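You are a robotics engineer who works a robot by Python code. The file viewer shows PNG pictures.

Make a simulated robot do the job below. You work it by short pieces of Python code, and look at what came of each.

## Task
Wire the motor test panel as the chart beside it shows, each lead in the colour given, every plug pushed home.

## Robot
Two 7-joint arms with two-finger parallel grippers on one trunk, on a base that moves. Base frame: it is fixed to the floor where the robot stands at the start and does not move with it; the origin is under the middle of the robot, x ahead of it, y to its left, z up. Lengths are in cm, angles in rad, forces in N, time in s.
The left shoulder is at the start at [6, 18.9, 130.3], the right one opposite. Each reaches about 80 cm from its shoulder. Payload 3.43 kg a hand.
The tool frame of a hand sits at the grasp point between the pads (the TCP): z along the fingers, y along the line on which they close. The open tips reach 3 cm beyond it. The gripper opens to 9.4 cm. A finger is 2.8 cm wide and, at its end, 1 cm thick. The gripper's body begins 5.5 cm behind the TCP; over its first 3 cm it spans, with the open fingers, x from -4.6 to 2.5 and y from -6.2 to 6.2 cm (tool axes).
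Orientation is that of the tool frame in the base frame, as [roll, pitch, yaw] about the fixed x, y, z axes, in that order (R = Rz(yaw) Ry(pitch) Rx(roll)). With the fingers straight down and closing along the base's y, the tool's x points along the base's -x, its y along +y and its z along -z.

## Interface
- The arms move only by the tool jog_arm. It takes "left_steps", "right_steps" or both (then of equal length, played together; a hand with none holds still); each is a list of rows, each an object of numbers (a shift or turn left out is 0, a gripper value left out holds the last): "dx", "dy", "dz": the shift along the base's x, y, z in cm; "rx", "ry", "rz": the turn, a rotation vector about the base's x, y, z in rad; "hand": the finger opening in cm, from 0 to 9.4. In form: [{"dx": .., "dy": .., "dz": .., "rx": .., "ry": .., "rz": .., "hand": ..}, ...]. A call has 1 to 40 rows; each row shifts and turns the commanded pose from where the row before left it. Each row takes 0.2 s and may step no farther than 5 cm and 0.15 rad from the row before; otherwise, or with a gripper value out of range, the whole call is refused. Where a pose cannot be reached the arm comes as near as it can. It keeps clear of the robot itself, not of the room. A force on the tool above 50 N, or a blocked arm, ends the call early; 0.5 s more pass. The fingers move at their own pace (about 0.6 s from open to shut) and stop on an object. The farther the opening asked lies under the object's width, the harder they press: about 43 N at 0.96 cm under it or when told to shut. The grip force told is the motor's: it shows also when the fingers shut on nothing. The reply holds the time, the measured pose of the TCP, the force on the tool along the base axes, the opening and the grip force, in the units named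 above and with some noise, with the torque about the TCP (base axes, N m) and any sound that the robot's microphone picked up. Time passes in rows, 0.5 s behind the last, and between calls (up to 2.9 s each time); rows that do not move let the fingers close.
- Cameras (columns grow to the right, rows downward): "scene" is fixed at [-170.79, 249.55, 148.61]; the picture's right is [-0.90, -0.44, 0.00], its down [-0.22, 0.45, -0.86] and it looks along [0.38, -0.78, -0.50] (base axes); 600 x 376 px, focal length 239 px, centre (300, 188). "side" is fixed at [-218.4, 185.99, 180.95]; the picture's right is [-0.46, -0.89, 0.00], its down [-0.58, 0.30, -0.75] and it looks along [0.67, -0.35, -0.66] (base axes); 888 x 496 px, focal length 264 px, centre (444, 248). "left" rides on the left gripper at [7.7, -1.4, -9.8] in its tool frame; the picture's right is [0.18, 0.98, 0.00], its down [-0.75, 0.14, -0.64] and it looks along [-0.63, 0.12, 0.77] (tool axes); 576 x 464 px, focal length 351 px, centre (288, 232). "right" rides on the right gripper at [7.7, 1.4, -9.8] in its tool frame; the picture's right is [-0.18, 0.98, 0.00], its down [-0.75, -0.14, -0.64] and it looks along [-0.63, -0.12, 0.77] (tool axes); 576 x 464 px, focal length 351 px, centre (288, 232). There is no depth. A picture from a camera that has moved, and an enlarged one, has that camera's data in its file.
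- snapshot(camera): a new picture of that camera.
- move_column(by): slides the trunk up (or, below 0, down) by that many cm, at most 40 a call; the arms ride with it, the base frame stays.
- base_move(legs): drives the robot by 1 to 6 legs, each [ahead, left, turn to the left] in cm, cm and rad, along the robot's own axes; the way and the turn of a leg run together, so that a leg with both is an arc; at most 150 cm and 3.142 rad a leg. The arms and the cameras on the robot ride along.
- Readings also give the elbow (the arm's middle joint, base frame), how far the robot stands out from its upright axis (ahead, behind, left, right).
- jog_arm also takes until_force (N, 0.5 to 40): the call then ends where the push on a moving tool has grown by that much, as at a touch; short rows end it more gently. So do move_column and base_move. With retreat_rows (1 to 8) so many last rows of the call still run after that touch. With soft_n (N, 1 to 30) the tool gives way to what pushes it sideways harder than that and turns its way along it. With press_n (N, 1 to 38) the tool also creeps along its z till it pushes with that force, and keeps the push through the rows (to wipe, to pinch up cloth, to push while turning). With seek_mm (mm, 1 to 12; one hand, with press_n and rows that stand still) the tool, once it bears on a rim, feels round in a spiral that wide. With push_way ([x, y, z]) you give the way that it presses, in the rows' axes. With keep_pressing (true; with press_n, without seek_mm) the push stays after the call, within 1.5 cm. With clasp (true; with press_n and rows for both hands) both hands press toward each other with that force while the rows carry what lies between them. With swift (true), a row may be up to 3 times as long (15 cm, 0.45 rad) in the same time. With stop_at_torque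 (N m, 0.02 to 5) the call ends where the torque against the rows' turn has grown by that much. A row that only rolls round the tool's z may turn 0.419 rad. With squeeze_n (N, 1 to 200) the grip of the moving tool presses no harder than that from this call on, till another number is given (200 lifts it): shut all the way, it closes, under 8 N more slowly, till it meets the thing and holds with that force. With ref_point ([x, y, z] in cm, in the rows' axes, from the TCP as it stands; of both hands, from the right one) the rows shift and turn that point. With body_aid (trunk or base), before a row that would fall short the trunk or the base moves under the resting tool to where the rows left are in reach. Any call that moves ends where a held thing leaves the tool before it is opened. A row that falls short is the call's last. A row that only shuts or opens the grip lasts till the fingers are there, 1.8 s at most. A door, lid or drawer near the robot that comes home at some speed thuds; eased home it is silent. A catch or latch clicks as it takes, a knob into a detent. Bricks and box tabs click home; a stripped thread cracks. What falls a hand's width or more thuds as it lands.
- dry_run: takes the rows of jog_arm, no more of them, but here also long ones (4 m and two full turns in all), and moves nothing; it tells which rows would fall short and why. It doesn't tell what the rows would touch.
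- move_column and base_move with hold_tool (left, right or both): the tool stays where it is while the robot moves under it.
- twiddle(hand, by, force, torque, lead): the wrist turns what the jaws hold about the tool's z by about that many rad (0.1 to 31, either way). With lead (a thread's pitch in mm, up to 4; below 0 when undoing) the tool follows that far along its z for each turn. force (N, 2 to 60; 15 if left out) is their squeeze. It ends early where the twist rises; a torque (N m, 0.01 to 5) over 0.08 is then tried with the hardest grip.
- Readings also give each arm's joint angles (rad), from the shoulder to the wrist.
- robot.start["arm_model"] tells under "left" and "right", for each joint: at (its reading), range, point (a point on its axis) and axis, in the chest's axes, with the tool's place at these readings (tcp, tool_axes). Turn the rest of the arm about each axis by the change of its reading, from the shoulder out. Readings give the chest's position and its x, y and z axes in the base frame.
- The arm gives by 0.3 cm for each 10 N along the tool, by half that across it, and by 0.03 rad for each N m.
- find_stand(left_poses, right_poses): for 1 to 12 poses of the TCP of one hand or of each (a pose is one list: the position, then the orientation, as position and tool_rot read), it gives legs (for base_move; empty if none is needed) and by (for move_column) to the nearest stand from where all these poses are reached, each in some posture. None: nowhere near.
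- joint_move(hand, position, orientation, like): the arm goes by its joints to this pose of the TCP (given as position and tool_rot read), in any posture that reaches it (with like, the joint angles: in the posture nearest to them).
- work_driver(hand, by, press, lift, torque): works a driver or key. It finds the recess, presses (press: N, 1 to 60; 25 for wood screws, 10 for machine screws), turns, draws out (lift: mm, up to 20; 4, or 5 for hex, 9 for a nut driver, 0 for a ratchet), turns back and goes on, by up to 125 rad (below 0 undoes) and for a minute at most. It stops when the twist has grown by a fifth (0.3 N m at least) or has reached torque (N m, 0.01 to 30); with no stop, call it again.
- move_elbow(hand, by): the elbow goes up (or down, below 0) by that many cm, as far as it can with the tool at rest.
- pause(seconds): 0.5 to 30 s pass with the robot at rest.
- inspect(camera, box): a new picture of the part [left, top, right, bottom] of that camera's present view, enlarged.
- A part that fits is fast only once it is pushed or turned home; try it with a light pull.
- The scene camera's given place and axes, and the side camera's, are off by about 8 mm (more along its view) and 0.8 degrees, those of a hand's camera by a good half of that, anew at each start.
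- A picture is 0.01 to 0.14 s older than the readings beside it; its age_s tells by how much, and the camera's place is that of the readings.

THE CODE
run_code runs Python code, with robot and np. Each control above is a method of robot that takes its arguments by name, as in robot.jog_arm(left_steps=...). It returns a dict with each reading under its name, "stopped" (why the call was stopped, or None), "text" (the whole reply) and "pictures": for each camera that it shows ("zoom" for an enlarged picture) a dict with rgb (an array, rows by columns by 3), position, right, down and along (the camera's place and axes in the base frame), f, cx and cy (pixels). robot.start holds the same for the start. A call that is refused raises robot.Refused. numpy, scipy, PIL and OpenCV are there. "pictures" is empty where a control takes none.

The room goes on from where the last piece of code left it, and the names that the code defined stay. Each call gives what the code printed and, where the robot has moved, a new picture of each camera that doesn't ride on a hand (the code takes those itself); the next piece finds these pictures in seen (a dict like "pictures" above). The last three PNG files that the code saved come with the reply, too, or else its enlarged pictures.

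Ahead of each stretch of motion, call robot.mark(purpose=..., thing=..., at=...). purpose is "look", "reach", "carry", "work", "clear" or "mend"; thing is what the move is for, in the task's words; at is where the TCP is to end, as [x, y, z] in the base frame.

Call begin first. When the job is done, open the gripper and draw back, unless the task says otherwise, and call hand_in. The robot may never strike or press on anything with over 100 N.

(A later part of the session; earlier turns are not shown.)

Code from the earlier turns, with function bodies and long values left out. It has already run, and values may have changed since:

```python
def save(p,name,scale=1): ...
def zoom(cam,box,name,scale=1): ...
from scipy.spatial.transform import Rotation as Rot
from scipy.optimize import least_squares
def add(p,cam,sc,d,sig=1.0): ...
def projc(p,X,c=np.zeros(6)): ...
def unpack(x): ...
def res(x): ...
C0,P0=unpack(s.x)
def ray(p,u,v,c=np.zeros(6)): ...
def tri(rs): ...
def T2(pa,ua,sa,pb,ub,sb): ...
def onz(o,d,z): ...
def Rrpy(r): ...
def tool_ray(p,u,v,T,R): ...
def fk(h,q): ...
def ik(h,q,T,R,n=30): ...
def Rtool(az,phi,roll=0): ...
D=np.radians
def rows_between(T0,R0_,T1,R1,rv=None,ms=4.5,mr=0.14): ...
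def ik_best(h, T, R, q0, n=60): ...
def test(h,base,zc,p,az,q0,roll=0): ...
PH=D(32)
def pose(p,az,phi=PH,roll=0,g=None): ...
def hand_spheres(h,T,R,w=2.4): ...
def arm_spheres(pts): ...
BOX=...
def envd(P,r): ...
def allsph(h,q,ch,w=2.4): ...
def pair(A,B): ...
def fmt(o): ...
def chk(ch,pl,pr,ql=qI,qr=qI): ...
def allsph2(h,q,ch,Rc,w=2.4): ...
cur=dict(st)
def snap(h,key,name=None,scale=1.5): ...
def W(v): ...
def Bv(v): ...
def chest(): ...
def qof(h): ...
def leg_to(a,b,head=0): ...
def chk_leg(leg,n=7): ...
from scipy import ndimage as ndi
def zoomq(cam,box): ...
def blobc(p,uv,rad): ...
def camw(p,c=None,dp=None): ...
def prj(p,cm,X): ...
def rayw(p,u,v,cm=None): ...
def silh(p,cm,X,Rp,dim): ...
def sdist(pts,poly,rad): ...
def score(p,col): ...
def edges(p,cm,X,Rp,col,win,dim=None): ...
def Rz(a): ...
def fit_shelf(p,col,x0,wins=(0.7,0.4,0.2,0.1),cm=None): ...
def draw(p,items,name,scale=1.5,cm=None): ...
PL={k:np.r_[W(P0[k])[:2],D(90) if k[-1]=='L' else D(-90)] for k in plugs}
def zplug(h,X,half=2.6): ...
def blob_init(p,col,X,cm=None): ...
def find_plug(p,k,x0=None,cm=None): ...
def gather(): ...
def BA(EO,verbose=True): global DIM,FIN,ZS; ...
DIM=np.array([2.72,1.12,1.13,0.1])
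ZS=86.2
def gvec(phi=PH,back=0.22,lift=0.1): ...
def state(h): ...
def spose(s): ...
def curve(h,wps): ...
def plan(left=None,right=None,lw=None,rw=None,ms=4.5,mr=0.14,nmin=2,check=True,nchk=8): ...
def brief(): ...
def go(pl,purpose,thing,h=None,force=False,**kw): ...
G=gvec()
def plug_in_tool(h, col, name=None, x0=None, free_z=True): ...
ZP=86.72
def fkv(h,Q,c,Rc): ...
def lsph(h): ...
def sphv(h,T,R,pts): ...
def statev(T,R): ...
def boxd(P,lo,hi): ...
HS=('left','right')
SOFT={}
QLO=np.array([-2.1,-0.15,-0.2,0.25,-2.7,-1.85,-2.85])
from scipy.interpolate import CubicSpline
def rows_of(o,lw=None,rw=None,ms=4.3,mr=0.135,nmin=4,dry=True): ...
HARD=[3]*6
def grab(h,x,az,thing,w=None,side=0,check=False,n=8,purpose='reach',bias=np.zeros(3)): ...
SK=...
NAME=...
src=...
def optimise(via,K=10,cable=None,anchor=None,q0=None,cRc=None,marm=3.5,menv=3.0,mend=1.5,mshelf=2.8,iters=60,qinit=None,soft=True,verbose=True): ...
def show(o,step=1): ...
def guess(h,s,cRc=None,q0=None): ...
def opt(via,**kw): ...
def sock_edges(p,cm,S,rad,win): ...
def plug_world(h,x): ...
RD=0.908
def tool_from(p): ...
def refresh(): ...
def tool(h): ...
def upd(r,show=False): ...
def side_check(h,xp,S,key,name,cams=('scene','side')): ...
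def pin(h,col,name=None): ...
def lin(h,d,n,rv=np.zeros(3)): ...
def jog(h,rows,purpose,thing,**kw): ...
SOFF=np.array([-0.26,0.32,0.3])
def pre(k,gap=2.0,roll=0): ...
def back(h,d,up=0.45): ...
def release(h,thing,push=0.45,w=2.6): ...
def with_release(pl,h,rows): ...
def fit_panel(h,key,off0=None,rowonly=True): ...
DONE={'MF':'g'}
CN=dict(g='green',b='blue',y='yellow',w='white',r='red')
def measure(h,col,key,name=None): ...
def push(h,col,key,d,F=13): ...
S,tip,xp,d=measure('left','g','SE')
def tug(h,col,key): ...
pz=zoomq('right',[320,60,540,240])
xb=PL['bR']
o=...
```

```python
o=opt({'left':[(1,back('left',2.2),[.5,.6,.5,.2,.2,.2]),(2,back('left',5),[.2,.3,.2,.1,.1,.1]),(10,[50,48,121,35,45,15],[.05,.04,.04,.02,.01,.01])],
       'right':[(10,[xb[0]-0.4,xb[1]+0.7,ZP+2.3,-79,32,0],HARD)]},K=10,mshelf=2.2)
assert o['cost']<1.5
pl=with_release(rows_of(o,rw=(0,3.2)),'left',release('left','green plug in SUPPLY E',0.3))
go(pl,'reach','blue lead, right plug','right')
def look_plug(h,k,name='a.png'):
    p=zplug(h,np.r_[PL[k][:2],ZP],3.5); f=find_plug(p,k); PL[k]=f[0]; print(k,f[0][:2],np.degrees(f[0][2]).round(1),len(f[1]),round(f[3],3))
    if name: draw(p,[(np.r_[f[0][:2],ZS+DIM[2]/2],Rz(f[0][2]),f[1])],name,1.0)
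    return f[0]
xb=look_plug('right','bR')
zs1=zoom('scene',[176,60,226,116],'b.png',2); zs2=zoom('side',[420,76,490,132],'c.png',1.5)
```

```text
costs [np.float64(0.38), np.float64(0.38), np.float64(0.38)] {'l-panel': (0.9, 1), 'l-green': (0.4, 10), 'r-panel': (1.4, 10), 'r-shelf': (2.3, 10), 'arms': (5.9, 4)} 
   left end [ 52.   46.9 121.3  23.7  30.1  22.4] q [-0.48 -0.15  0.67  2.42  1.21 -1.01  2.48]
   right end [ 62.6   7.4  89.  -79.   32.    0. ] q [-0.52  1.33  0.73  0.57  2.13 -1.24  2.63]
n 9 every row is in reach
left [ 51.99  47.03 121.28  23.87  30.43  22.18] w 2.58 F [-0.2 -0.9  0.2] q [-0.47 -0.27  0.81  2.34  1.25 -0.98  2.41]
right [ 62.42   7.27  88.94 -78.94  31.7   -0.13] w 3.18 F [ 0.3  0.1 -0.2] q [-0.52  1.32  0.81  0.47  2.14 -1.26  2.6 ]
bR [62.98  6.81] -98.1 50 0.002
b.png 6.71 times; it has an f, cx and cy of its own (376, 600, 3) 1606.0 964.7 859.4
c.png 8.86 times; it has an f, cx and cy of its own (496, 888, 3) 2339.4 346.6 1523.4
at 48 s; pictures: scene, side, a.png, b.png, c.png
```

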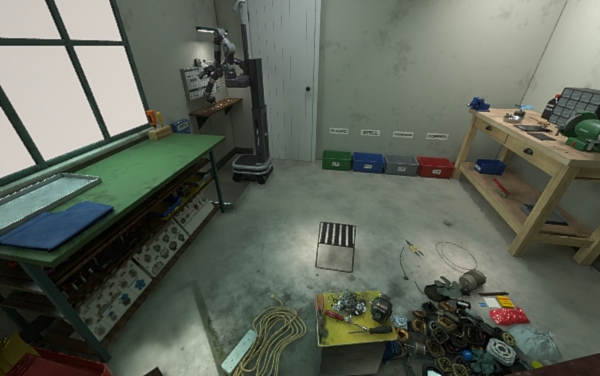

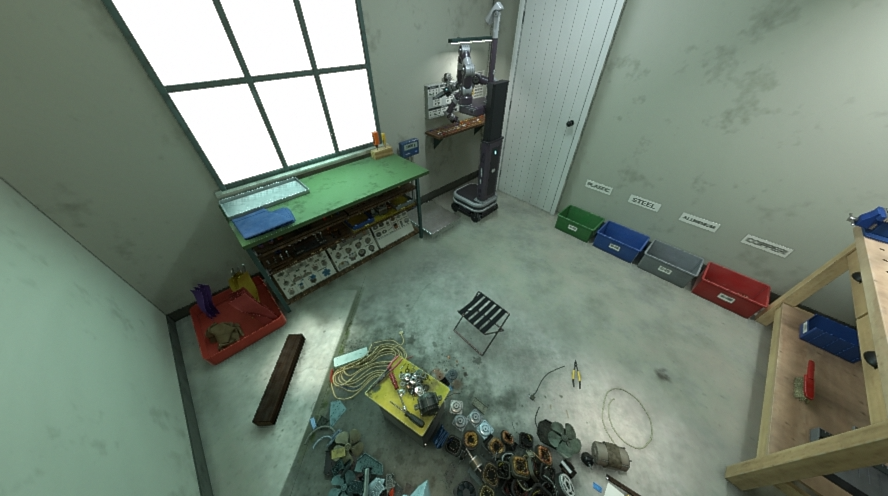

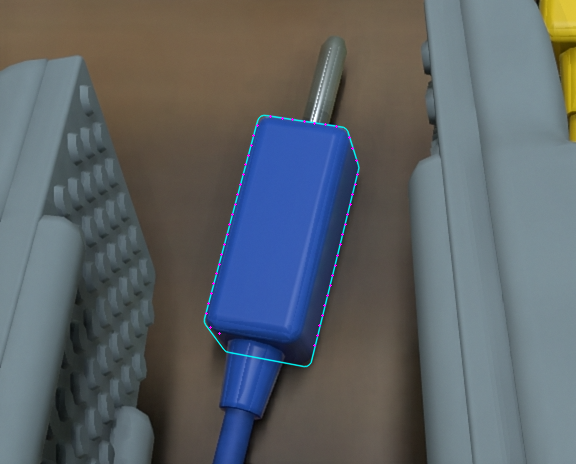

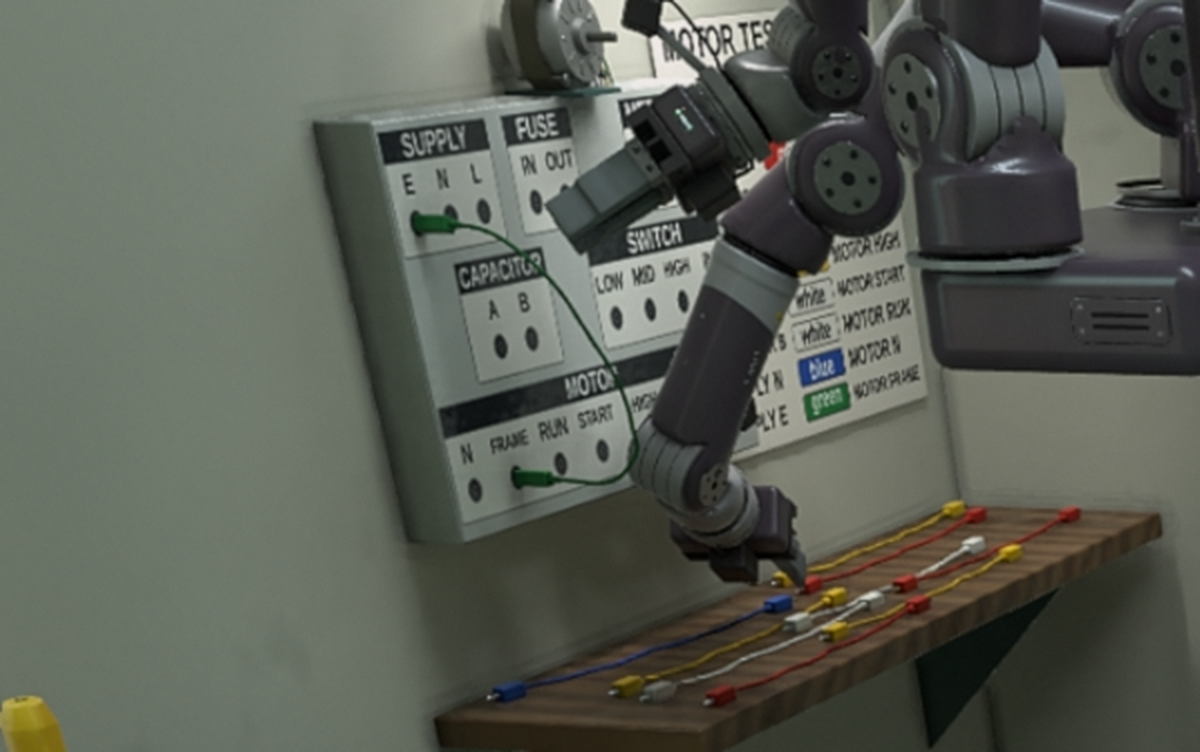

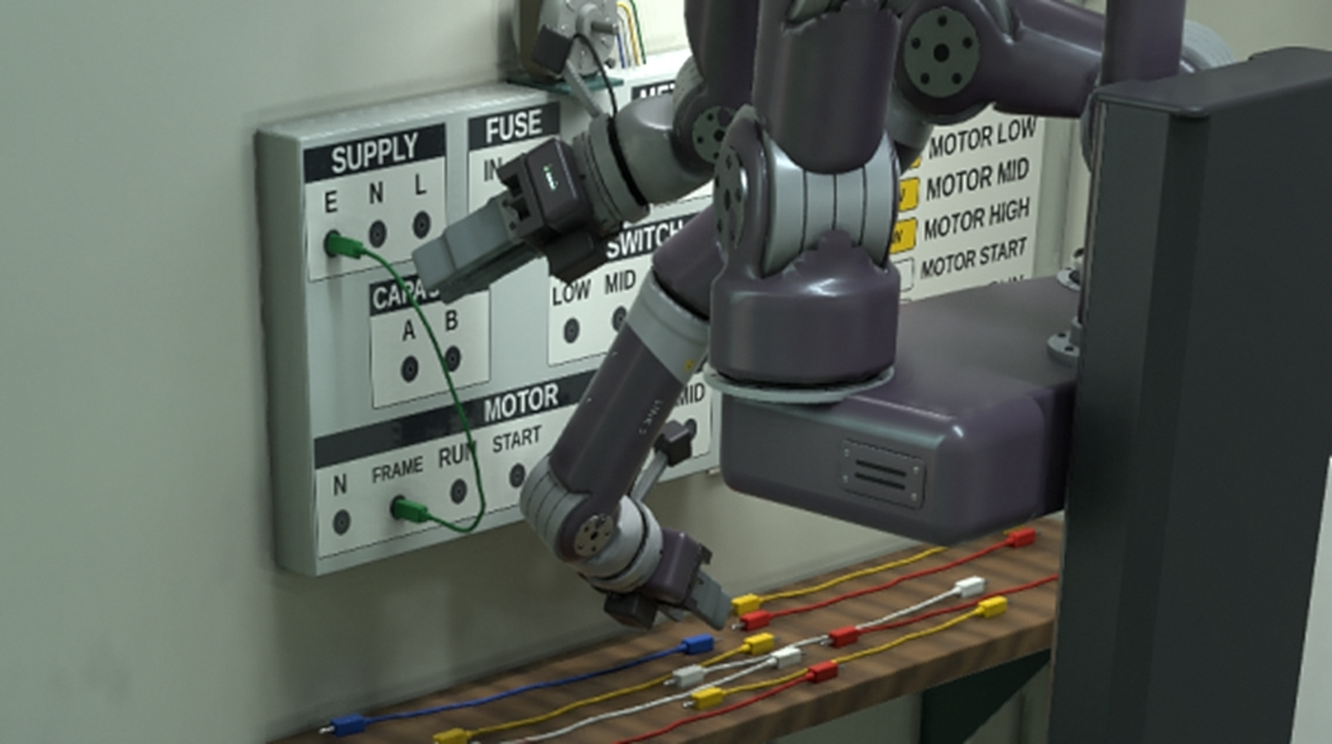

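```python
for a_,b_ in(((636,445),(483,505)),((600,478),(455,529)),((540,268),(412,300))): print(T2(zs2,b_,1.5,zs1,a_,2))
def grab(h,x,az,thing,w=None,side=0,fwd=0.08,n=7,purpose='reach'):
    v=np.array([np.cos(D(az)),np.sin(D(az))]); nn=np.array([-v[1],v[0]]); xy=np.array(x[:2])+nn*side+v*fwd
    z0=state(h)[2]; wp=[(0.45,[*xy,min(ZP+1.3,z0-0.2),az,32,0]),(1,[*xy,ZP-0.5,az,32,0])]
    pl=plan(**{h:wp,h[0]+'w':None if w is None else (0,w)},nmin=n,check=False)
    r=go(pl,purpose,thing,h,until_force=3); s=state(h)
    if s[2]>ZP+0.35: print('STOPPED HIGH',s[2]); return False
    r=upd(robot.jog_arm(**{h+'_steps':[dict(dz=0.07),dict(hand=0.0)]})); print('touch z',s[2].round(2),'->',state(h),'w',cur[h+'_width'],'grip',cur[h+'_grip_force']); return 0.9<cur[h+'_width']<1.2
def brief(hs=HS):
    for h in hs: print(h,state(h).round(1),'w',cur[h+'_width'],'F',W(cur[h+'_ft_force']).round(1),'q',qof(h))
print(grab('right',xb,-82,'blue lead, right plug',side=0.1,fwd=0))
x,p_,cm=plug_in_tool('right','b','a.png'); print('fw,left,up',x[:3],'deg',np.degrees(x[3:]))
```

```text
(array([ 53.4 ,  40.78, 105.62]), array([0.09, 0.09]))
(array([ 57.77,  39.67, 102.86]), array([0.07, 0.07]))
(array([ 56.33,  44.82, 119.21]), array([0.37, 0.37]))
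every row is in reach
  >> stopped in row 7 (right hand): the force on the tool changed by as much as was asked; the commanded pose now lies on the row's line, as far along as the tool got
left [ 52.   47.  121.3  23.9  30.5  22.2] w 2.58 F [-0.2 -1.6  0.4] q [-0.47 -0.27  0.81  2.34  1.25 -0.98  2.41]
right [ 63.    7.   86.5 -82.1  32.1   0.1] w 3.18 F [-0.6 -0.7  0.2] q [-0.49  1.51  0.66  0.38  2.18 -1.29  2.56]
touch z 86.53 -> [ 63.04   6.97  86.56 -82.04  32.16   0.  ] w 1.08 grip 42.9
True
fw,left,up [ 0.28  0.01 -0.01] deg [-0.69  0.34 -1.29]
at 51 s; pictures: scene, side, a.png
```

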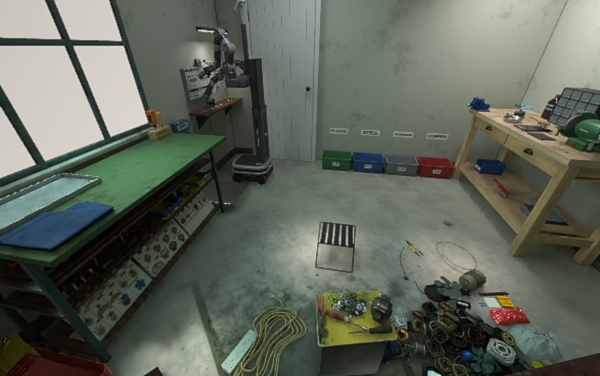

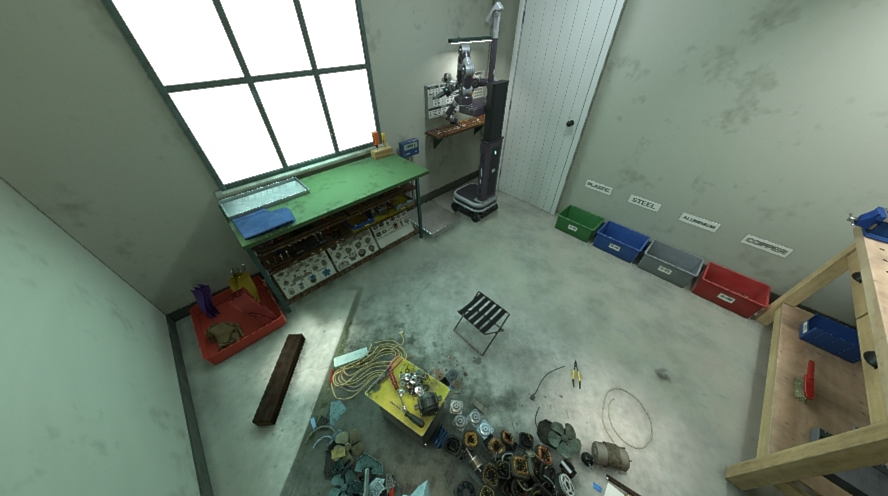

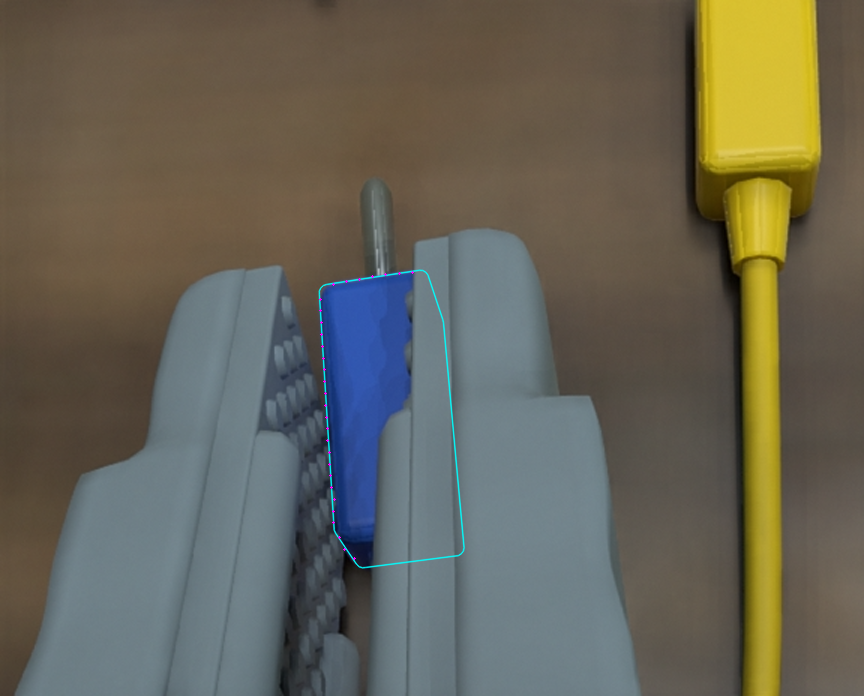

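```python
SOFT['green']=([53,37.5,101.5],[66,45.5,121])
sr=state('right')
def lift(h,dz=2.0,da=-0.4): return (1,state(h)+[da,0,dz,0,0,0],[.3,.3,.6,.1,.1,.1])
o=opt({'right':[lift('right'),(12,[47.5,-3,92,-62,58,-5],[.3,.3,.3,.03,.03,.02])],
       'left':[(12,[60.5,27.5,91.5,64,33,0],[1,1,1,.3,.3,.3])]},K=12)
show(o); pl=rows_of(o,lw=(0.5,3.2))
def drag(S,p0):
    x=np.array(p0[:2],float)-4*np.array([np.cos(p0[2]),np.sin(p0[2])]); cs=CubicSpline(np.linspace(0,1,len(S)),S)
    for s in cs(np.linspace(0,1,100)):
        T,R=spose(s); r=T+R@(G+Rtool(0,PH).T@[-4.0,0,0]); Lh=np.sqrt(27.6**2-(r[2]-86.5)**2); v=x-r[:2]
        if np.linalg.norm(v)>Lh: x=r[:2]+v/np.linalg.norm(v)*Lh
    v/=np.linalg.norm(v); return np.r_[x+4*v,np.arctan2(v[1],v[0])]
xd=drag(o['S']['right'],PL['bL']); print(xd,np.degrees(xd[2]))
```

```text
costs [np.float64(1.9), np.float64(1.52), np.float64(1.47)] {'l-green': (0.4, 3), 'r-shelf': (1.9, 1), 'arms': (3.5, 12)} 
   right end [ 47.6  -3.2  92.  -85.7  79.  -13.4] q [ 0.12  0.45  1.23  1.22  2.63 -0.49  1.84]
   left end [60.5 27.5 91.5 63.1 33.7 -0.5] q [-0.8   1.3   0.51  0.89  2.11 -1.17  2.69]
[[ 52  44 122  24  29  20  62   7  88 -77  29   0   8]
 [ 52  41 122  22  29  17  61   6  90 -76  30  -1   6]
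 [ 52  38 122  22  29  14  60   5  90 -77  33  -2   5]
 [ 53  36 120  22  30  12  59   4  91 -79  38  -4   3]
 [ 53  34 117  24  32  10  58   3  91 -81  44  -6   3]
 [ 54  33 114  28  33   8  56   2  91 -83  49  -7   4]
 [ 55  32 110  33  34   7  55   1  91 -84  54  -9   4]
 [ 56  31 107  38  34   6  54   0  92 -85  59 -10   4]
 [ 57  30 103  44  34   5  52  -1  92 -86  65 -11   4]
 [ 58  30  99  50  33   3  51  -2  92 -86  70 -12   4]
 [ 59  29  95  56  33   1  49  -3  92 -86  75 -13   3]
 [ 60  28  92  63  34   0  48  -3  92 -86  79 -13   3]]
n 13 every row is in reach
[63.2  25.88  1.05] 60.091140510021326
at 51 s; pictures: scene, side
```

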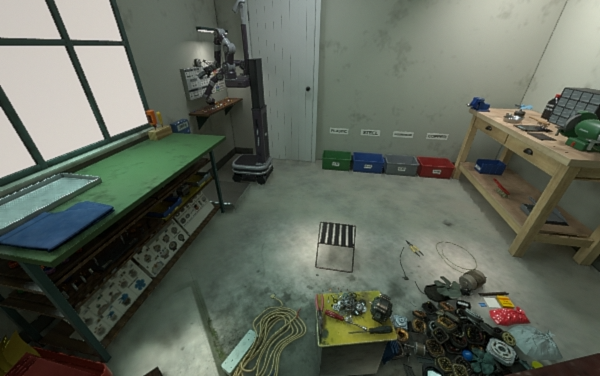

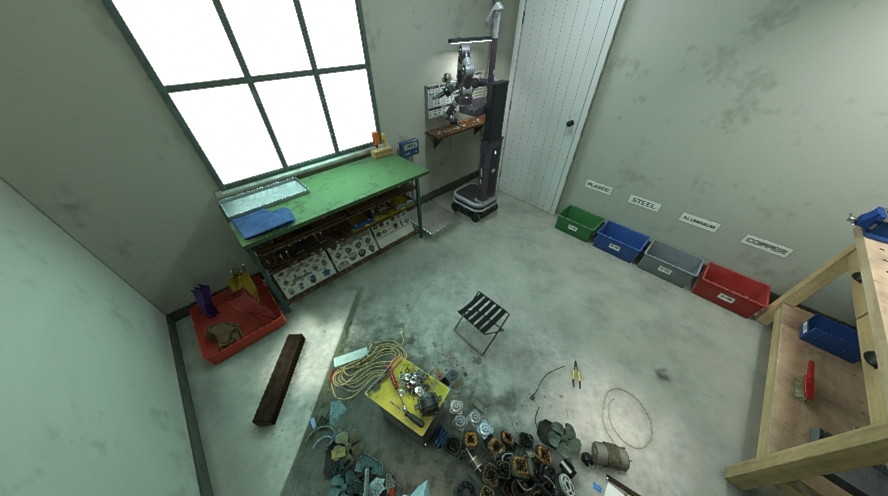

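```python
def clearance(states,qs=None,cRc=None):
    c,Rc=cRc or chest(); Sx={}
    for h in HS:
        if h in states:
            T,R=spose(np.array(states[h],float)); q,e=ik_best(h,Rc.T@(T-c),Rc.T@R,(qs or {}).get(h,qof(h)),40)
        else: q,e=qof(h),0
        T,R,pts=fkv(h,q[None],c,Rc); P,r=sphv(h,T,R,pts); Sx[h]=(P[0],r)
        print('  ',h,q,round(e,2),{k:round(float((boxd(P[0],*v)-r).min()),1) for k,v in {**BOX,**SOFT}.items() if (boxd(P[0],*v)-r).min()<3})
    print('   arms',round(pair(Sx['left'],Sx['right']),1))
clearance({'left':[63.2,25.9,ZP,62,32,0],'right':o['S']['right'][-1]},o['q'])
clearance({'left':[63.2,25.9,ZP,70,32,0],'right':o['S']['right'][-1]},o['q'])
```

```text
left [-0.78  1.68  0.24  0.63  2.12 -1.26  2.55] 0.0 {'shelf': 0.0}
   right [ 0.11  0.84  0.51  1.76  2.33 -0.32  2.18] 0.0 {}
   arms 1.5
   left [-0.76  1.92 -0.02  0.49  2.23 -1.42  2.45] 0.0 {'shelf': 0.0}
   right [ 0.11  0.84  0.51  1.76  2.33 -0.32  2.18] 0.0 {}
   arms 1.3
at 51 s; pictures: none, as the robot has not moved
```

```python
for s in([47.6,-2.5,94.5,-86,84,-13],[47.6,-2.5,95,-60,84,-13],[47.6,-2,93,-30,70,-13],[48,-1,92,0,55,-15]):
    print(s); clearance({'left':[63.2,25.9,ZP,66,32,0],'right':s},o['q'] if s[3]<-50 else {'left':o['q']['left'],'right':np.array([0.1,.4,1.3,1.5,.8,-.7,2.6])})
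```

```text
[47.6, -2.5, 94.5, -86, 84, -13]
   left [-0.77  1.78  0.11  0.59  2.18 -1.32  2.51] 0.0 {'shelf': 0.0}
   right [ 0.15  0.9   0.24  1.97  2.55 -0.27  1.93] 0.01 {}
   arms 2.1
[47.6, -2.5, 95, -60, 84, -13]
   left [-0.77  1.78  0.11  0.59  2.18 -1.32  2.51] 0.0 {'shelf': 0.0}
   right [ 0.09  0.72  0.52  1.87  2.2  -0.27  1.89] 0.02 {}
   arms 1.8
[47.6, -2, 93, -30, 70, -13]
   left [-0.77  1.78  0.11  0.59  2.18 -1.32  2.51] 0.0 {'shelf': 0.0}
   right [-0.07  0.31  1.3   1.55  1.1  -0.43  2.6 ] 0.0 {}
   arms 2.0
[48, -1, 92, 0, 55, -15]
   left [-0.77  1.78  0.11  0.59  2.18 -1.32  2.51] 0.0 {'shelf': 0.0}
   right [ 0.01  0.65  1.15  1.82  0.23 -1.12  2.88] 0.0 {}
   arms 4.7
at 51 s; pictures: none, as the robot has not moved
```

```python
o=opt({'right':[lift('right'),(12,[49.5,-1,92,-3,52,-15],[.3,.3,.3,.1,.05,.03])],
       'left':[(12,[61,27.5,91.5,62,33,0],[1,1,1,.3,.3,.3])]},K=12)
show(o); pl=rows_of(o,lw=(0.5,3.2)); xd=drag(o['S']['right'],PL['bL']); print(xd,np.degrees(xd[2]))
clearance({'left':[xd[0],xd[1],ZP,np.degrees(xd[2]),32,0],'right':o['S']['right'][-1]},o['q'])
```

```text
costs [np.float64(3.61), np.float64(1.52), np.float64(1.6)] {'l-green': (0.5, 3), 'r-shelf': (1.9, 1), 'arms': (3.5, 12)} 
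   right end [ 49.6  -1.2  92.   -0.4  52.2 -15.6] q [ 0.03  0.42  1.47  1.57  0.24 -1.01  2.83]
   left end [61.  27.5 91.5 61.6 33.4 -0.1] q [-0.8   1.26  0.62  0.78  2.1  -1.18  2.65]
[[ 53  44 122  24  30  19  62   7  88 -75  29   0   8]
 [ 54  41 123  23  31  14  62   6  90 -67  28  -3   6]
 [ 55  38 122  22  32  10  61   4  90 -59  30  -6   4]
 [ 56  35 120  22  35   7  60   2  91 -50  33 -10   3]
 [ 56  34 117  23  37   5  60   1  91 -42  37 -13   3]
 [ 57  33 114  27  39   4  59   0  91 -33  41 -15   3]
 [ 58  33 111  32  40   3  57  -1  91 -26  44 -17   4]
 [ 59  32 107  37  40   3  56  -2  91 -18  47 -18   3]
 [ 59  31 103  43  39   3  54  -2  91 -12  49 -19   3]
 [ 60  30  99  50  37   3  53  -2  91  -7  51 -18   4]
 [ 61  29  95  56  35   2  51  -2  92  -3  52 -17   4]
 [ 61  28  92  62  33   0  50  -1  92   0  52 -16   3]]
n 15 every row is in reach
[63.42 24.38  0.96] 55.035895381017895
   left [-0.81  1.61  0.36  0.62  2.04 -1.2   2.56] 0.0 {'shelf': 0.0}
   right [ 0.02  0.67  1.15  1.79  0.23 -1.15  2.87] 0.0 {}
   arms 2.3
at 51 s; pictures: scene, side
```

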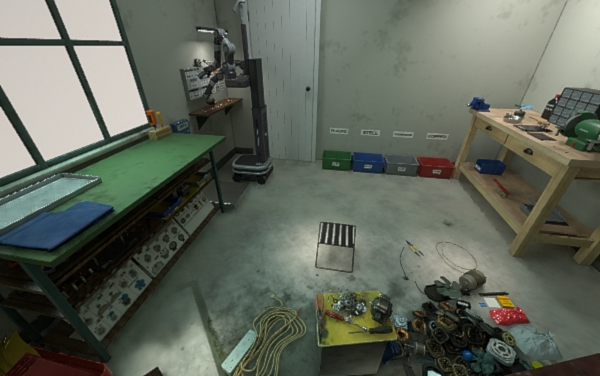

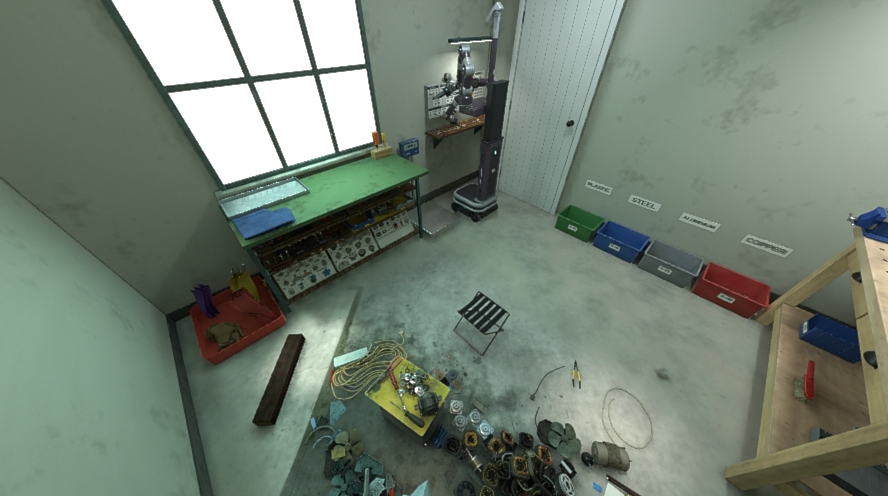

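```python
o=opt({'right':[lift('right'),(12,[50,4.5,93,-84,80,-8],[.3,.3,.3,.05,.05,.03])],
       'left':[(12,[62,32,91,56,33,0],[1,1,1,.3,.3,.3])]},K=12,marm=4)
show(o); pl=rows_of(o,lw=(0.5,3.2)); xd=drag(o['S']['right'],PL['bL']); print(xd,np.degrees(xd[2]))
clearance({'left':[xd[0],xd[1],ZP,np.degrees(xd[2])-8,32,0],'right':o['S']['right'][-1]},o['q'])
```

```text
costs [np.float64(1.6), np.float64(1.57), np.float64(1.34)] {'l-green': (0.4, 6), 'l-chest': (2.3, 3), 'r-shelf': (1.9, 1), 'arms': (3.8, 12)} 
   right end [ 50.2   3.5  92.9 -85.1  79.9 -12.2] q [-0.07  0.65  0.82  1.47  2.71 -0.44  1.96]
   left end [62.  32.1 91.  53.2 35.5 -1.9] q [-0.7   1.07  0.84  0.94  1.8  -0.99  2.82]
[[ 51  45 119  26  33  21  62   7  88 -77  29   0   8]
 [ 50  44 116  27  35  19  61   7  90 -75  30  -1   6]
 [ 49  41 114  28  37  17  60   6  90 -76  34  -2   5]
 [ 49  39 111  29  39  14  59   6  91 -77  40  -4   5]
 [ 50  37 109  30  40  12  58   5  91 -79  46  -6   4]
 [ 51  35 106  32  41  10  57   5  92 -80  52  -7   4]
 [ 53  34 104  35  41   8  56   4  92 -81  57  -8   4]
 [ 55  34 101  39  40   7  55   4  92 -82  63 -10   4]
 [ 56  33  99  42  39   5  54   4  92 -83  67 -11   5]
 [ 58  33  96  46  38   3  53   4  92 -84  72 -11   5]
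 [ 60  32  94  50  37   1  51   4  93 -84  76 -12   4]
 [ 62  32  91  53  35  -2  50   3  93 -85  80 -12   4]]
n 12 every row is in reach
[65.53 32.21  1.05] 60.150740851714964
   left [-0.65  1.36  0.79  0.55  1.82 -1.07  2.63] 0.0 {'shelf': 0.0}
   right [-0.08  1.    0.18  1.9   2.56 -0.32  2.13] 0.0 {}
   arms 3.4
at 51 s; pictures: scene, side
```

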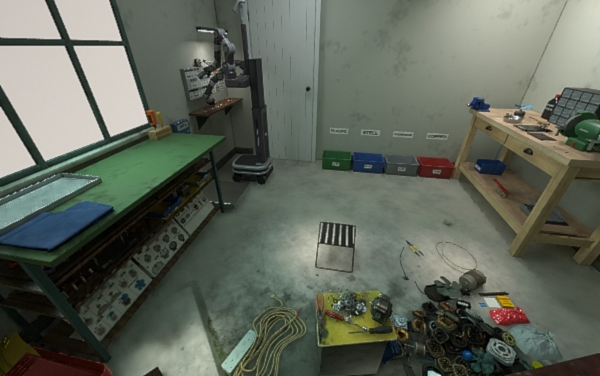

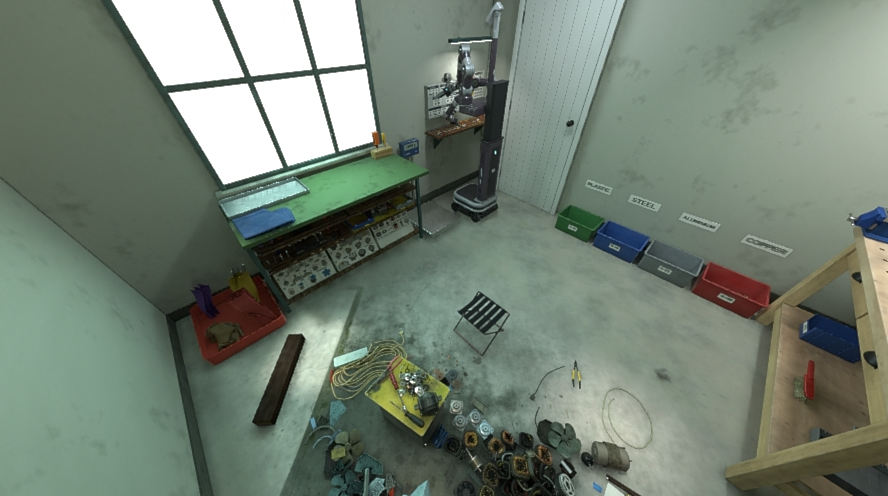

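```python
o=opt({'right':[lift('right'),(12,[50,3.5,93,-84,80,-8],[.3,.3,.3,.05,.05,.03])],
       'left':[(12,[63.3,30.8,90.5,53,33,0],[1,1,1,.3,.3,.3])]},K=12,marm=4)
assert o['cost']<2 and abs(o['S']['right'][-1][3]+85)<8
pl=rows_of(o,lw=(0.5,3.2)); xd=drag(o['S']['right'],PL['bL'])
go(pl,'reach','blue lead, left plug','left'); PL['bL']=xd
snap('left','L10','l.png',1.3); zoom('scene',[186,84,236,120],'b.png',2)
xb=look_plug('left','bL')
```

```text
costs [np.float64(1.53), np.float64(1.53), np.float64(1.54)] {'l-green': (0.6, 1), 'r-shelf': (1.9, 1), 'arms': (3.8, 12)} 
   right end [ 50.1   2.6  92.9 -87.2  79.6 -10. ] q [-0.05  0.52  1.04  1.35  2.71 -0.44  1.97]
   left end [63.3 30.9 90.5 50.4 35.2 -1.7] q [-0.7   1.09  0.88  0.81  1.8  -0.99  2.75]
n 13 every row is in reach
left [63.3 30.7 90.4 50.5 35.2 -2. ] w 3.19 F [0.2 0.  0.5] q [-0.7   1.13  0.74  0.98  1.76 -0.98  2.82]
right [ 50.2   2.6  92.9 -87.2  79.7  -9.9] w 1.07 F [-0.6 -0.2  0. ] q [-0.05  0.38  1.27  1.18  2.77 -0.52  1.9 ]
b.png 10.44 times; it has an f, cx and cy of its own (376, 600, 3) 2498.1 1229.6 1086.2
bL [63.48 32.21] 60.1 49 0.017
at 55 s; pictures: scene, side, l.png, b.png, a.png
```

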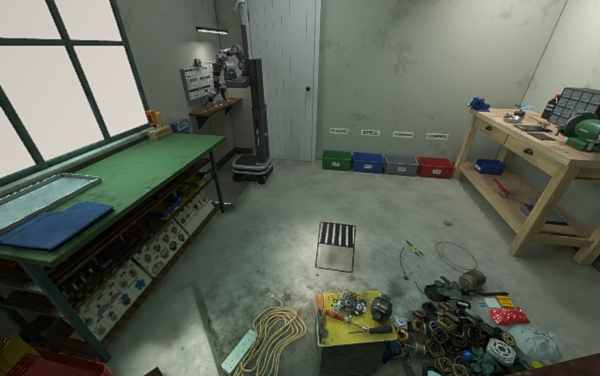

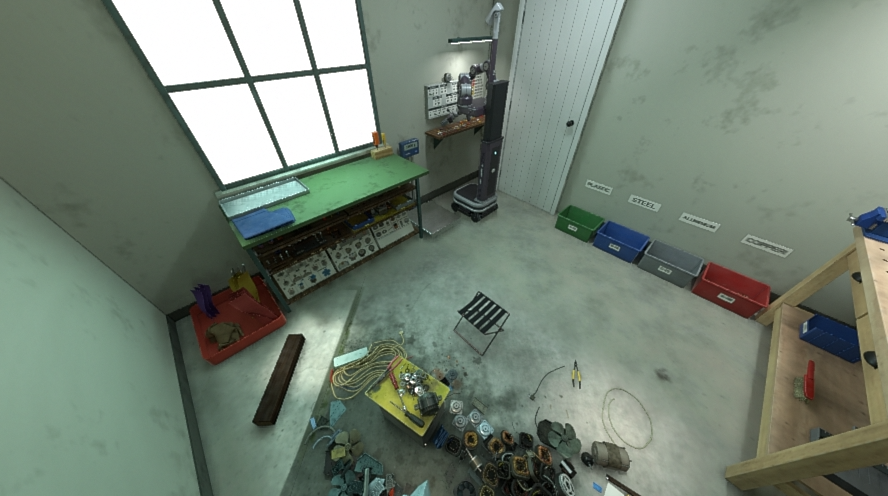

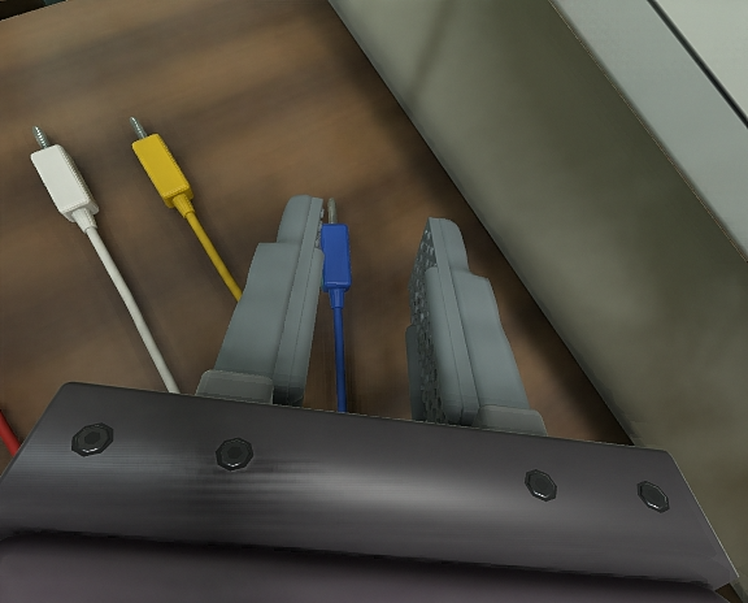

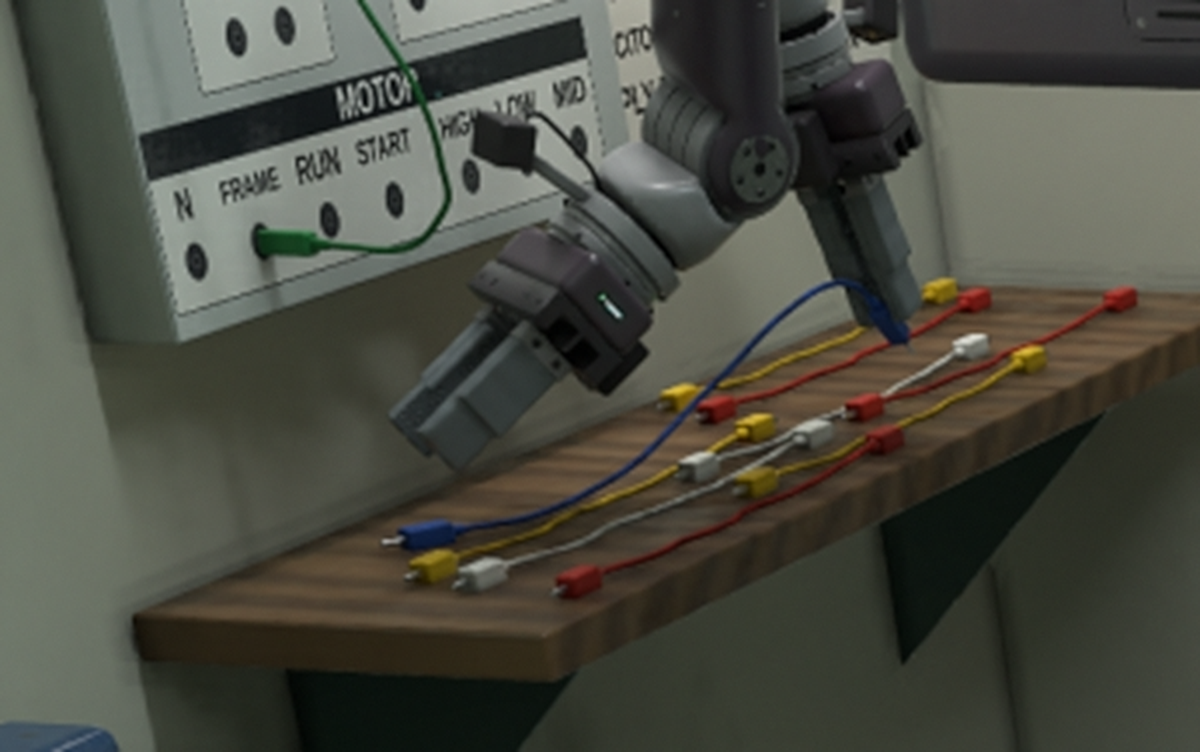

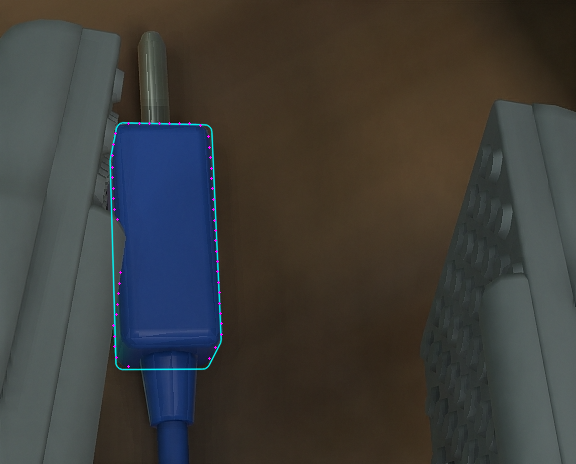

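```python
ok=grab('left',xb,58,'blue lead, left plug',side=0.0,fwd=0.05); print(ok)
x,p_,cm=plug_in_tool('left','b','a.png'); print('fw,left,up',x[:3],'deg',np.degrees(x[3:]))
def done(key,col):
    DONE[key]=col; s=SK[key]+SOFF; BOX['p'+key]=(list(s-[3.4,0.5,0.5]),list(s+[0,0.5,0.5]))
done('MF','g'); done('SE','g'); SOFT['green']=([53,37.5,101.5],[66,45.5,122.5])
if ok:
    o=opt({'right':[(13,pre('MN',5,-20),[.05,.3,.3,.1,.1,0.02]),(14,pre('MN',1.5,-25),[3,3,3,3,3,.04])],'left':[lift('left',2,-1),(14,[56,60,117,0,32,30],[.03,.03,.06,.03,.03,.01])]},K=14,cable=28)
    show(o); pl=rows_of(o)
```

```text
every row is in reach
  >> stopped in row 7 (left hand): the force on the tool changed by as much as was asked; the commanded pose now lies on the row's line, as far along as the tool got
left [63.3 32.3 86.6 58.1 31.9  0.3] w 3.19 F [-0.1 -0.2 -0.4] q [-0.68  1.41  0.57  0.77  1.91 -1.1   2.71]
right [ 50.2   2.6  92.9 -87.2  79.7  -9.9] w 1.07 F [-0.7  0.  -0.2] q [-0.05  0.38  1.27  1.18  2.78 -0.52  1.9 ]
touch z 86.59 -> [63.51 32.18 86.57 58.08 31.9   0.46] w 1.06 grip 42.8
True
fw,left,up [ 0.16 -0.02 -0.04] deg [ 0.06  0.56 -0.57]
costs [np.float64(17.64), np.float64(3.46), np.float64(4.0)] {'l-shelf': (1.9, 1), 'l-green': (0.4, 6), 'r-panel': (1.6, 14), 'r-green': (-2.7, 14), 'arms': (3.5, 1)} cable 25.8..24.2
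   right end [ 61.6  44.2 102.6  -0.   32.  -35.1] q [-1.14  1.22  0.73  0.25  1.9  -1.25  1.44]
   left end [ 54.8  63.3 115.9   4.   46.2  20.6] q [ 0.62 -0.15  0.86  2.05 -0.35 -0.46  2.82]
[[ 62  33  89  51  32   1  51   4  93 -80  78  -9  26   3]
 [ 60  35  91  43  32   6  51   6  93 -73  76  -9  24   4]
 [ 58  37  93  35  33  11  52   9  94 -65  72 -10  23   4]
 [ 55  40  95  27  35  16  52  12  94 -58  69 -11  23   4]
 [ 54  44  97  20  38  19  52  15  94 -50  65 -12  24   4]
 [ 52  47  99  14  42  18  52  19  94 -42  61 -13  25   4]
 [ 52  50 101  10  45  17  52  22  94 -35  57 -14  25   3]
 [ 53  53 103   8  48  15  52  26  94 -27  52 -16  26   3]
 [ 53  56 105   6  49  15  52  30  95 -21  47 -19  25   3]
 [ 53  58 108   5  49  15  52  35  96 -15  42 -22  25   4]
 [ 54  60 110   4  49  16  53  39  97 -10  38 -25  24   4]
 [ 54  61 112   4  49  18  54  42  99  -6  34 -29  23   3]
 [ 55  63 114   4  48  19  57  44 102  -2  32 -32  22   3]
 [ 55  63 116   4  46  21  62  44 103   0  32 -35  24   4]]
n 19 right hand would fall short: row 15 (row 15: the arm would meet the robot's body; short by 1.0 cm and 0.035 rad; the last pose is in reach with the trunk moved by -20.0 cm; with body_aid the robot looks for a place from which the rows are in reach)
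at 58 s; pictures: scene, side, a.png
```

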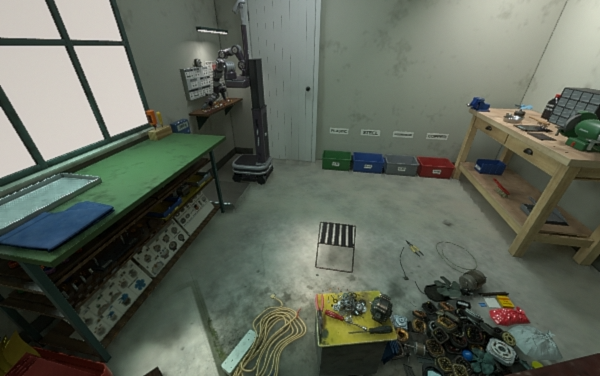

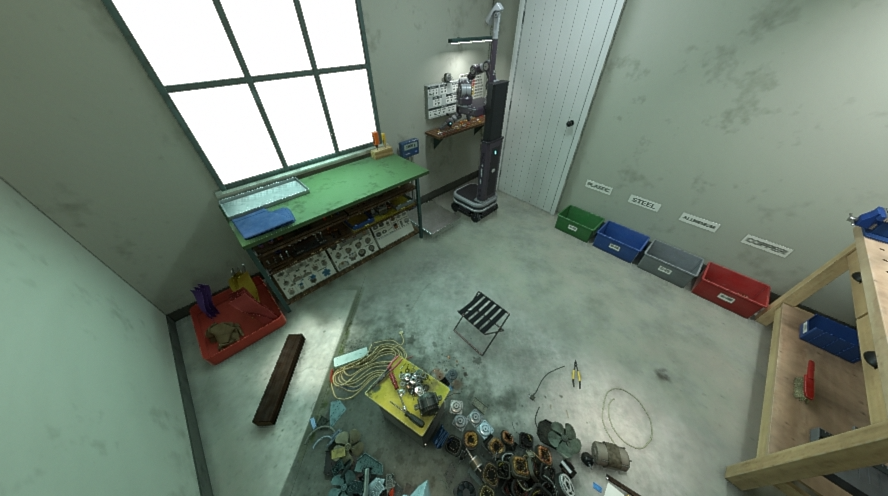

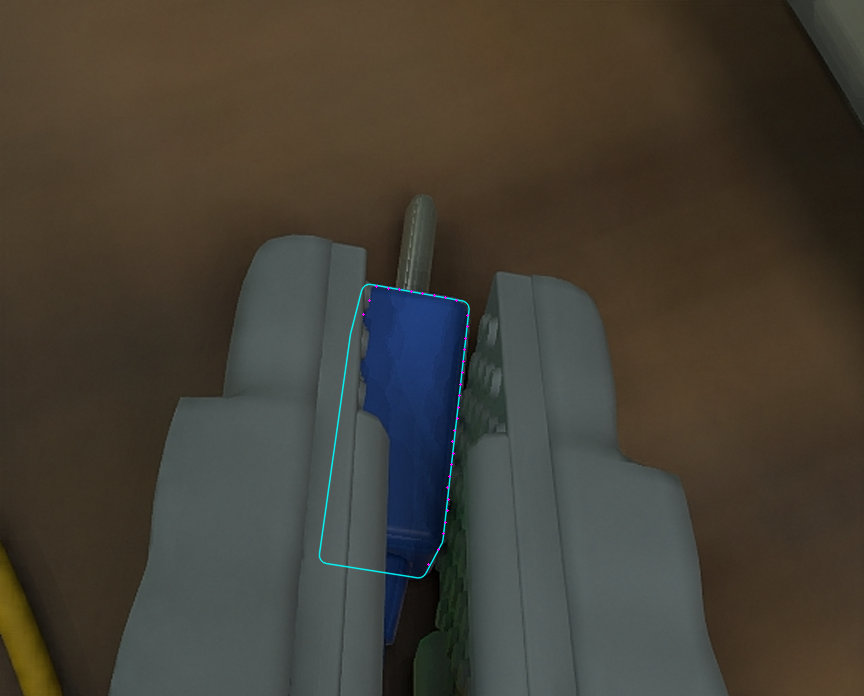

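```python
src=src.replace("d=boxd((P[:,:-12]-c)@Rc,[-12,-28,-22],[14,28,-3])-r[:-12]; pen.append(np.linalg.norm(np.maximum(0,2-d),axis=1)[:,None])",
 "ix=np.r_[0:len(r)-12,len(r)-4:len(r)]; d=boxd((P[:,ix]-c)@Rc,[-12,-28,-22],[14,28,-5])-r[ix]; pen.append(np.linalg.norm(np.maximum(0,2.5-d),axis=1)[:,None])")
exec(src); QLO[3]=0.45
o=opt({'right':[(13,pre('MN',4.5,-15),[.05,.3,.3,.1,.1,0.02]),(14,pre('MN',1.5,-18),[3,3,3,3,3,.15])],'left':[lift('left',2,-1),(14,[56,60,117,0,32,30],[.03,.03,.06,.03,.03,.01])]},K=14,cable=28)
show(o); pl=rows_of(o)
```

```text
costs [np.float64(3.78), np.float64(3.37), np.float64(13.04)] {'l-shelf': (1.8, 1), 'l-green': (0.6, 5), 'r-panel': (1.6, 14), 'r-green': (-3.4, 14), 'r-chest': (2.5, 12), 'arms': (3.4, 1)} cable 26.1..20.6
   right end [ 61.6  44.2 102.6  -0.   32.  -17.9] q [-1.11  1.08  0.49  0.92  1.72 -1.01  2.01]
   left end [ 57.7  60.3 114.1  -6.1  36.8  21. ] q [ 0.67  0.06  0.82  2.08 -0.6  -0.82  2.82]
[[ 62  33  89  51  32   1  50   4  93 -80  80  -8  26   3]
 [ 61  34  90  43  30   5  51   6  94 -73  78  -7  25   4]
 [ 60  37  92  35  29  11  51   9  94 -66  77  -7  24   4]
 [ 58  39  93  27  28  17  51  12  95 -59  75  -6  23   4]
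 [ 57  42  95  20  29  22  51  16  95 -52  73  -5  23   3]
 [ 56  45  96  13  31  24  51  19  95 -44  71  -3  23   3]
 [ 55  47  98   8  33  24  51  23  96 -37  68  -3  22   4]
 [ 55  50 100   4  35  23  51  27  96 -29  64  -2  22   4]
 [ 56  52 102   1  37  21  51  30  97 -22  60  -2  21   4]
 [ 56  54 105  -2  38  19  51  34  97 -15  55  -2  21   3]
 [ 56  56 107  -4  38  19  52  38  98  -9  49  -4  20   3]
 [ 57  58 109  -5  38  19  53  41 100  -5  43  -7  19   4]
 [ 57  59 112  -6  37  20  56  44 102  -2  36 -12  18   4]
 [ 58  60 114  -6  37  21  62  44 103   0  32 -18  21   3]]
n 19 every row is in reach
at 58 s; pictures: scene, side
```

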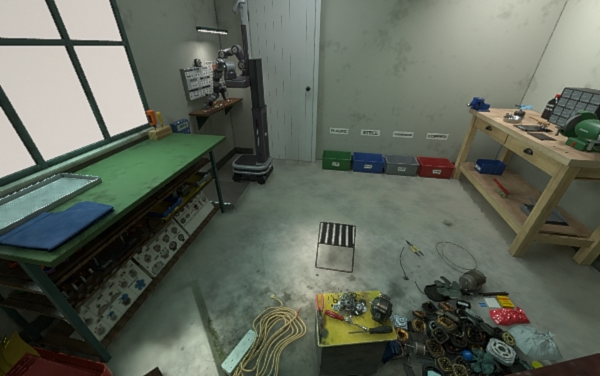

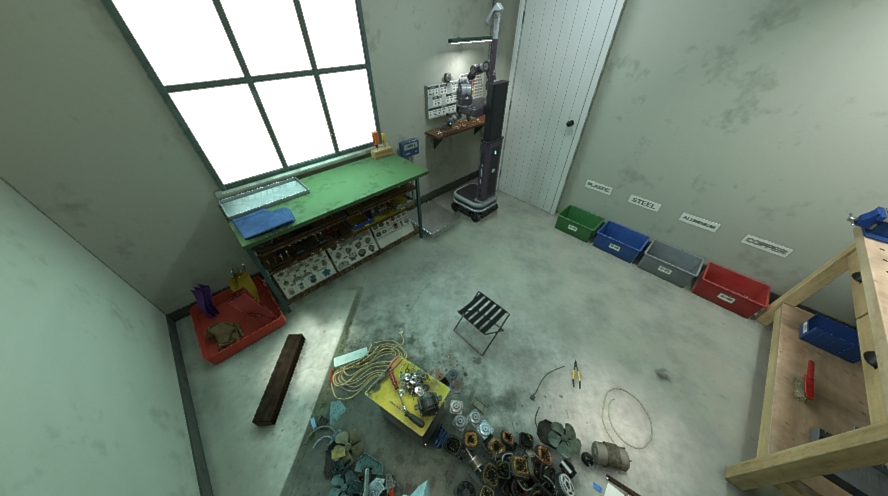

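```python
go(pl,'carry','blue lead to MOTOR N','right')
snap('right','R11','r.png',1.2); zoom('scene',[176,60,226,112],'b.png',1.6)
S,tip,xp,d=measure('right','b','MN','c.png')
```

```text
left [ 57.8  60.3 114.2  -6.3  37.1  20.5] w 1.06 F [-0.6 -0.8  0.8] q [ 0.66  0.05  0.82  2.08 -0.59 -0.81  2.83]
right [ 61.4  44.4 102.6   0.2  32.1 -17.7] w 1.07 F [-0.3 -0.5 -0.8] q [-1.11  0.94  0.91  0.51  1.8  -1.02  1.86]
b.png 7.23 times; it has an f, cx and cy of its own (376, 600, 3) 1729.5 1015.8 925.5
panel off [-0.31  0.32  0.34] sd [0.02 0.01 0.02] rot [-0.06 -0.08 -0.06] [('MN', 40, 0.005), ('MR', 40, 0.005)]
in hand [ 0.29  0.02 -0.03] [-0.7   1.55 -0.17] socket-tip [ 1.56 -0.23 -0.01]
at 63 s; pictures: scene, side, r.png, b.png, c.png
```

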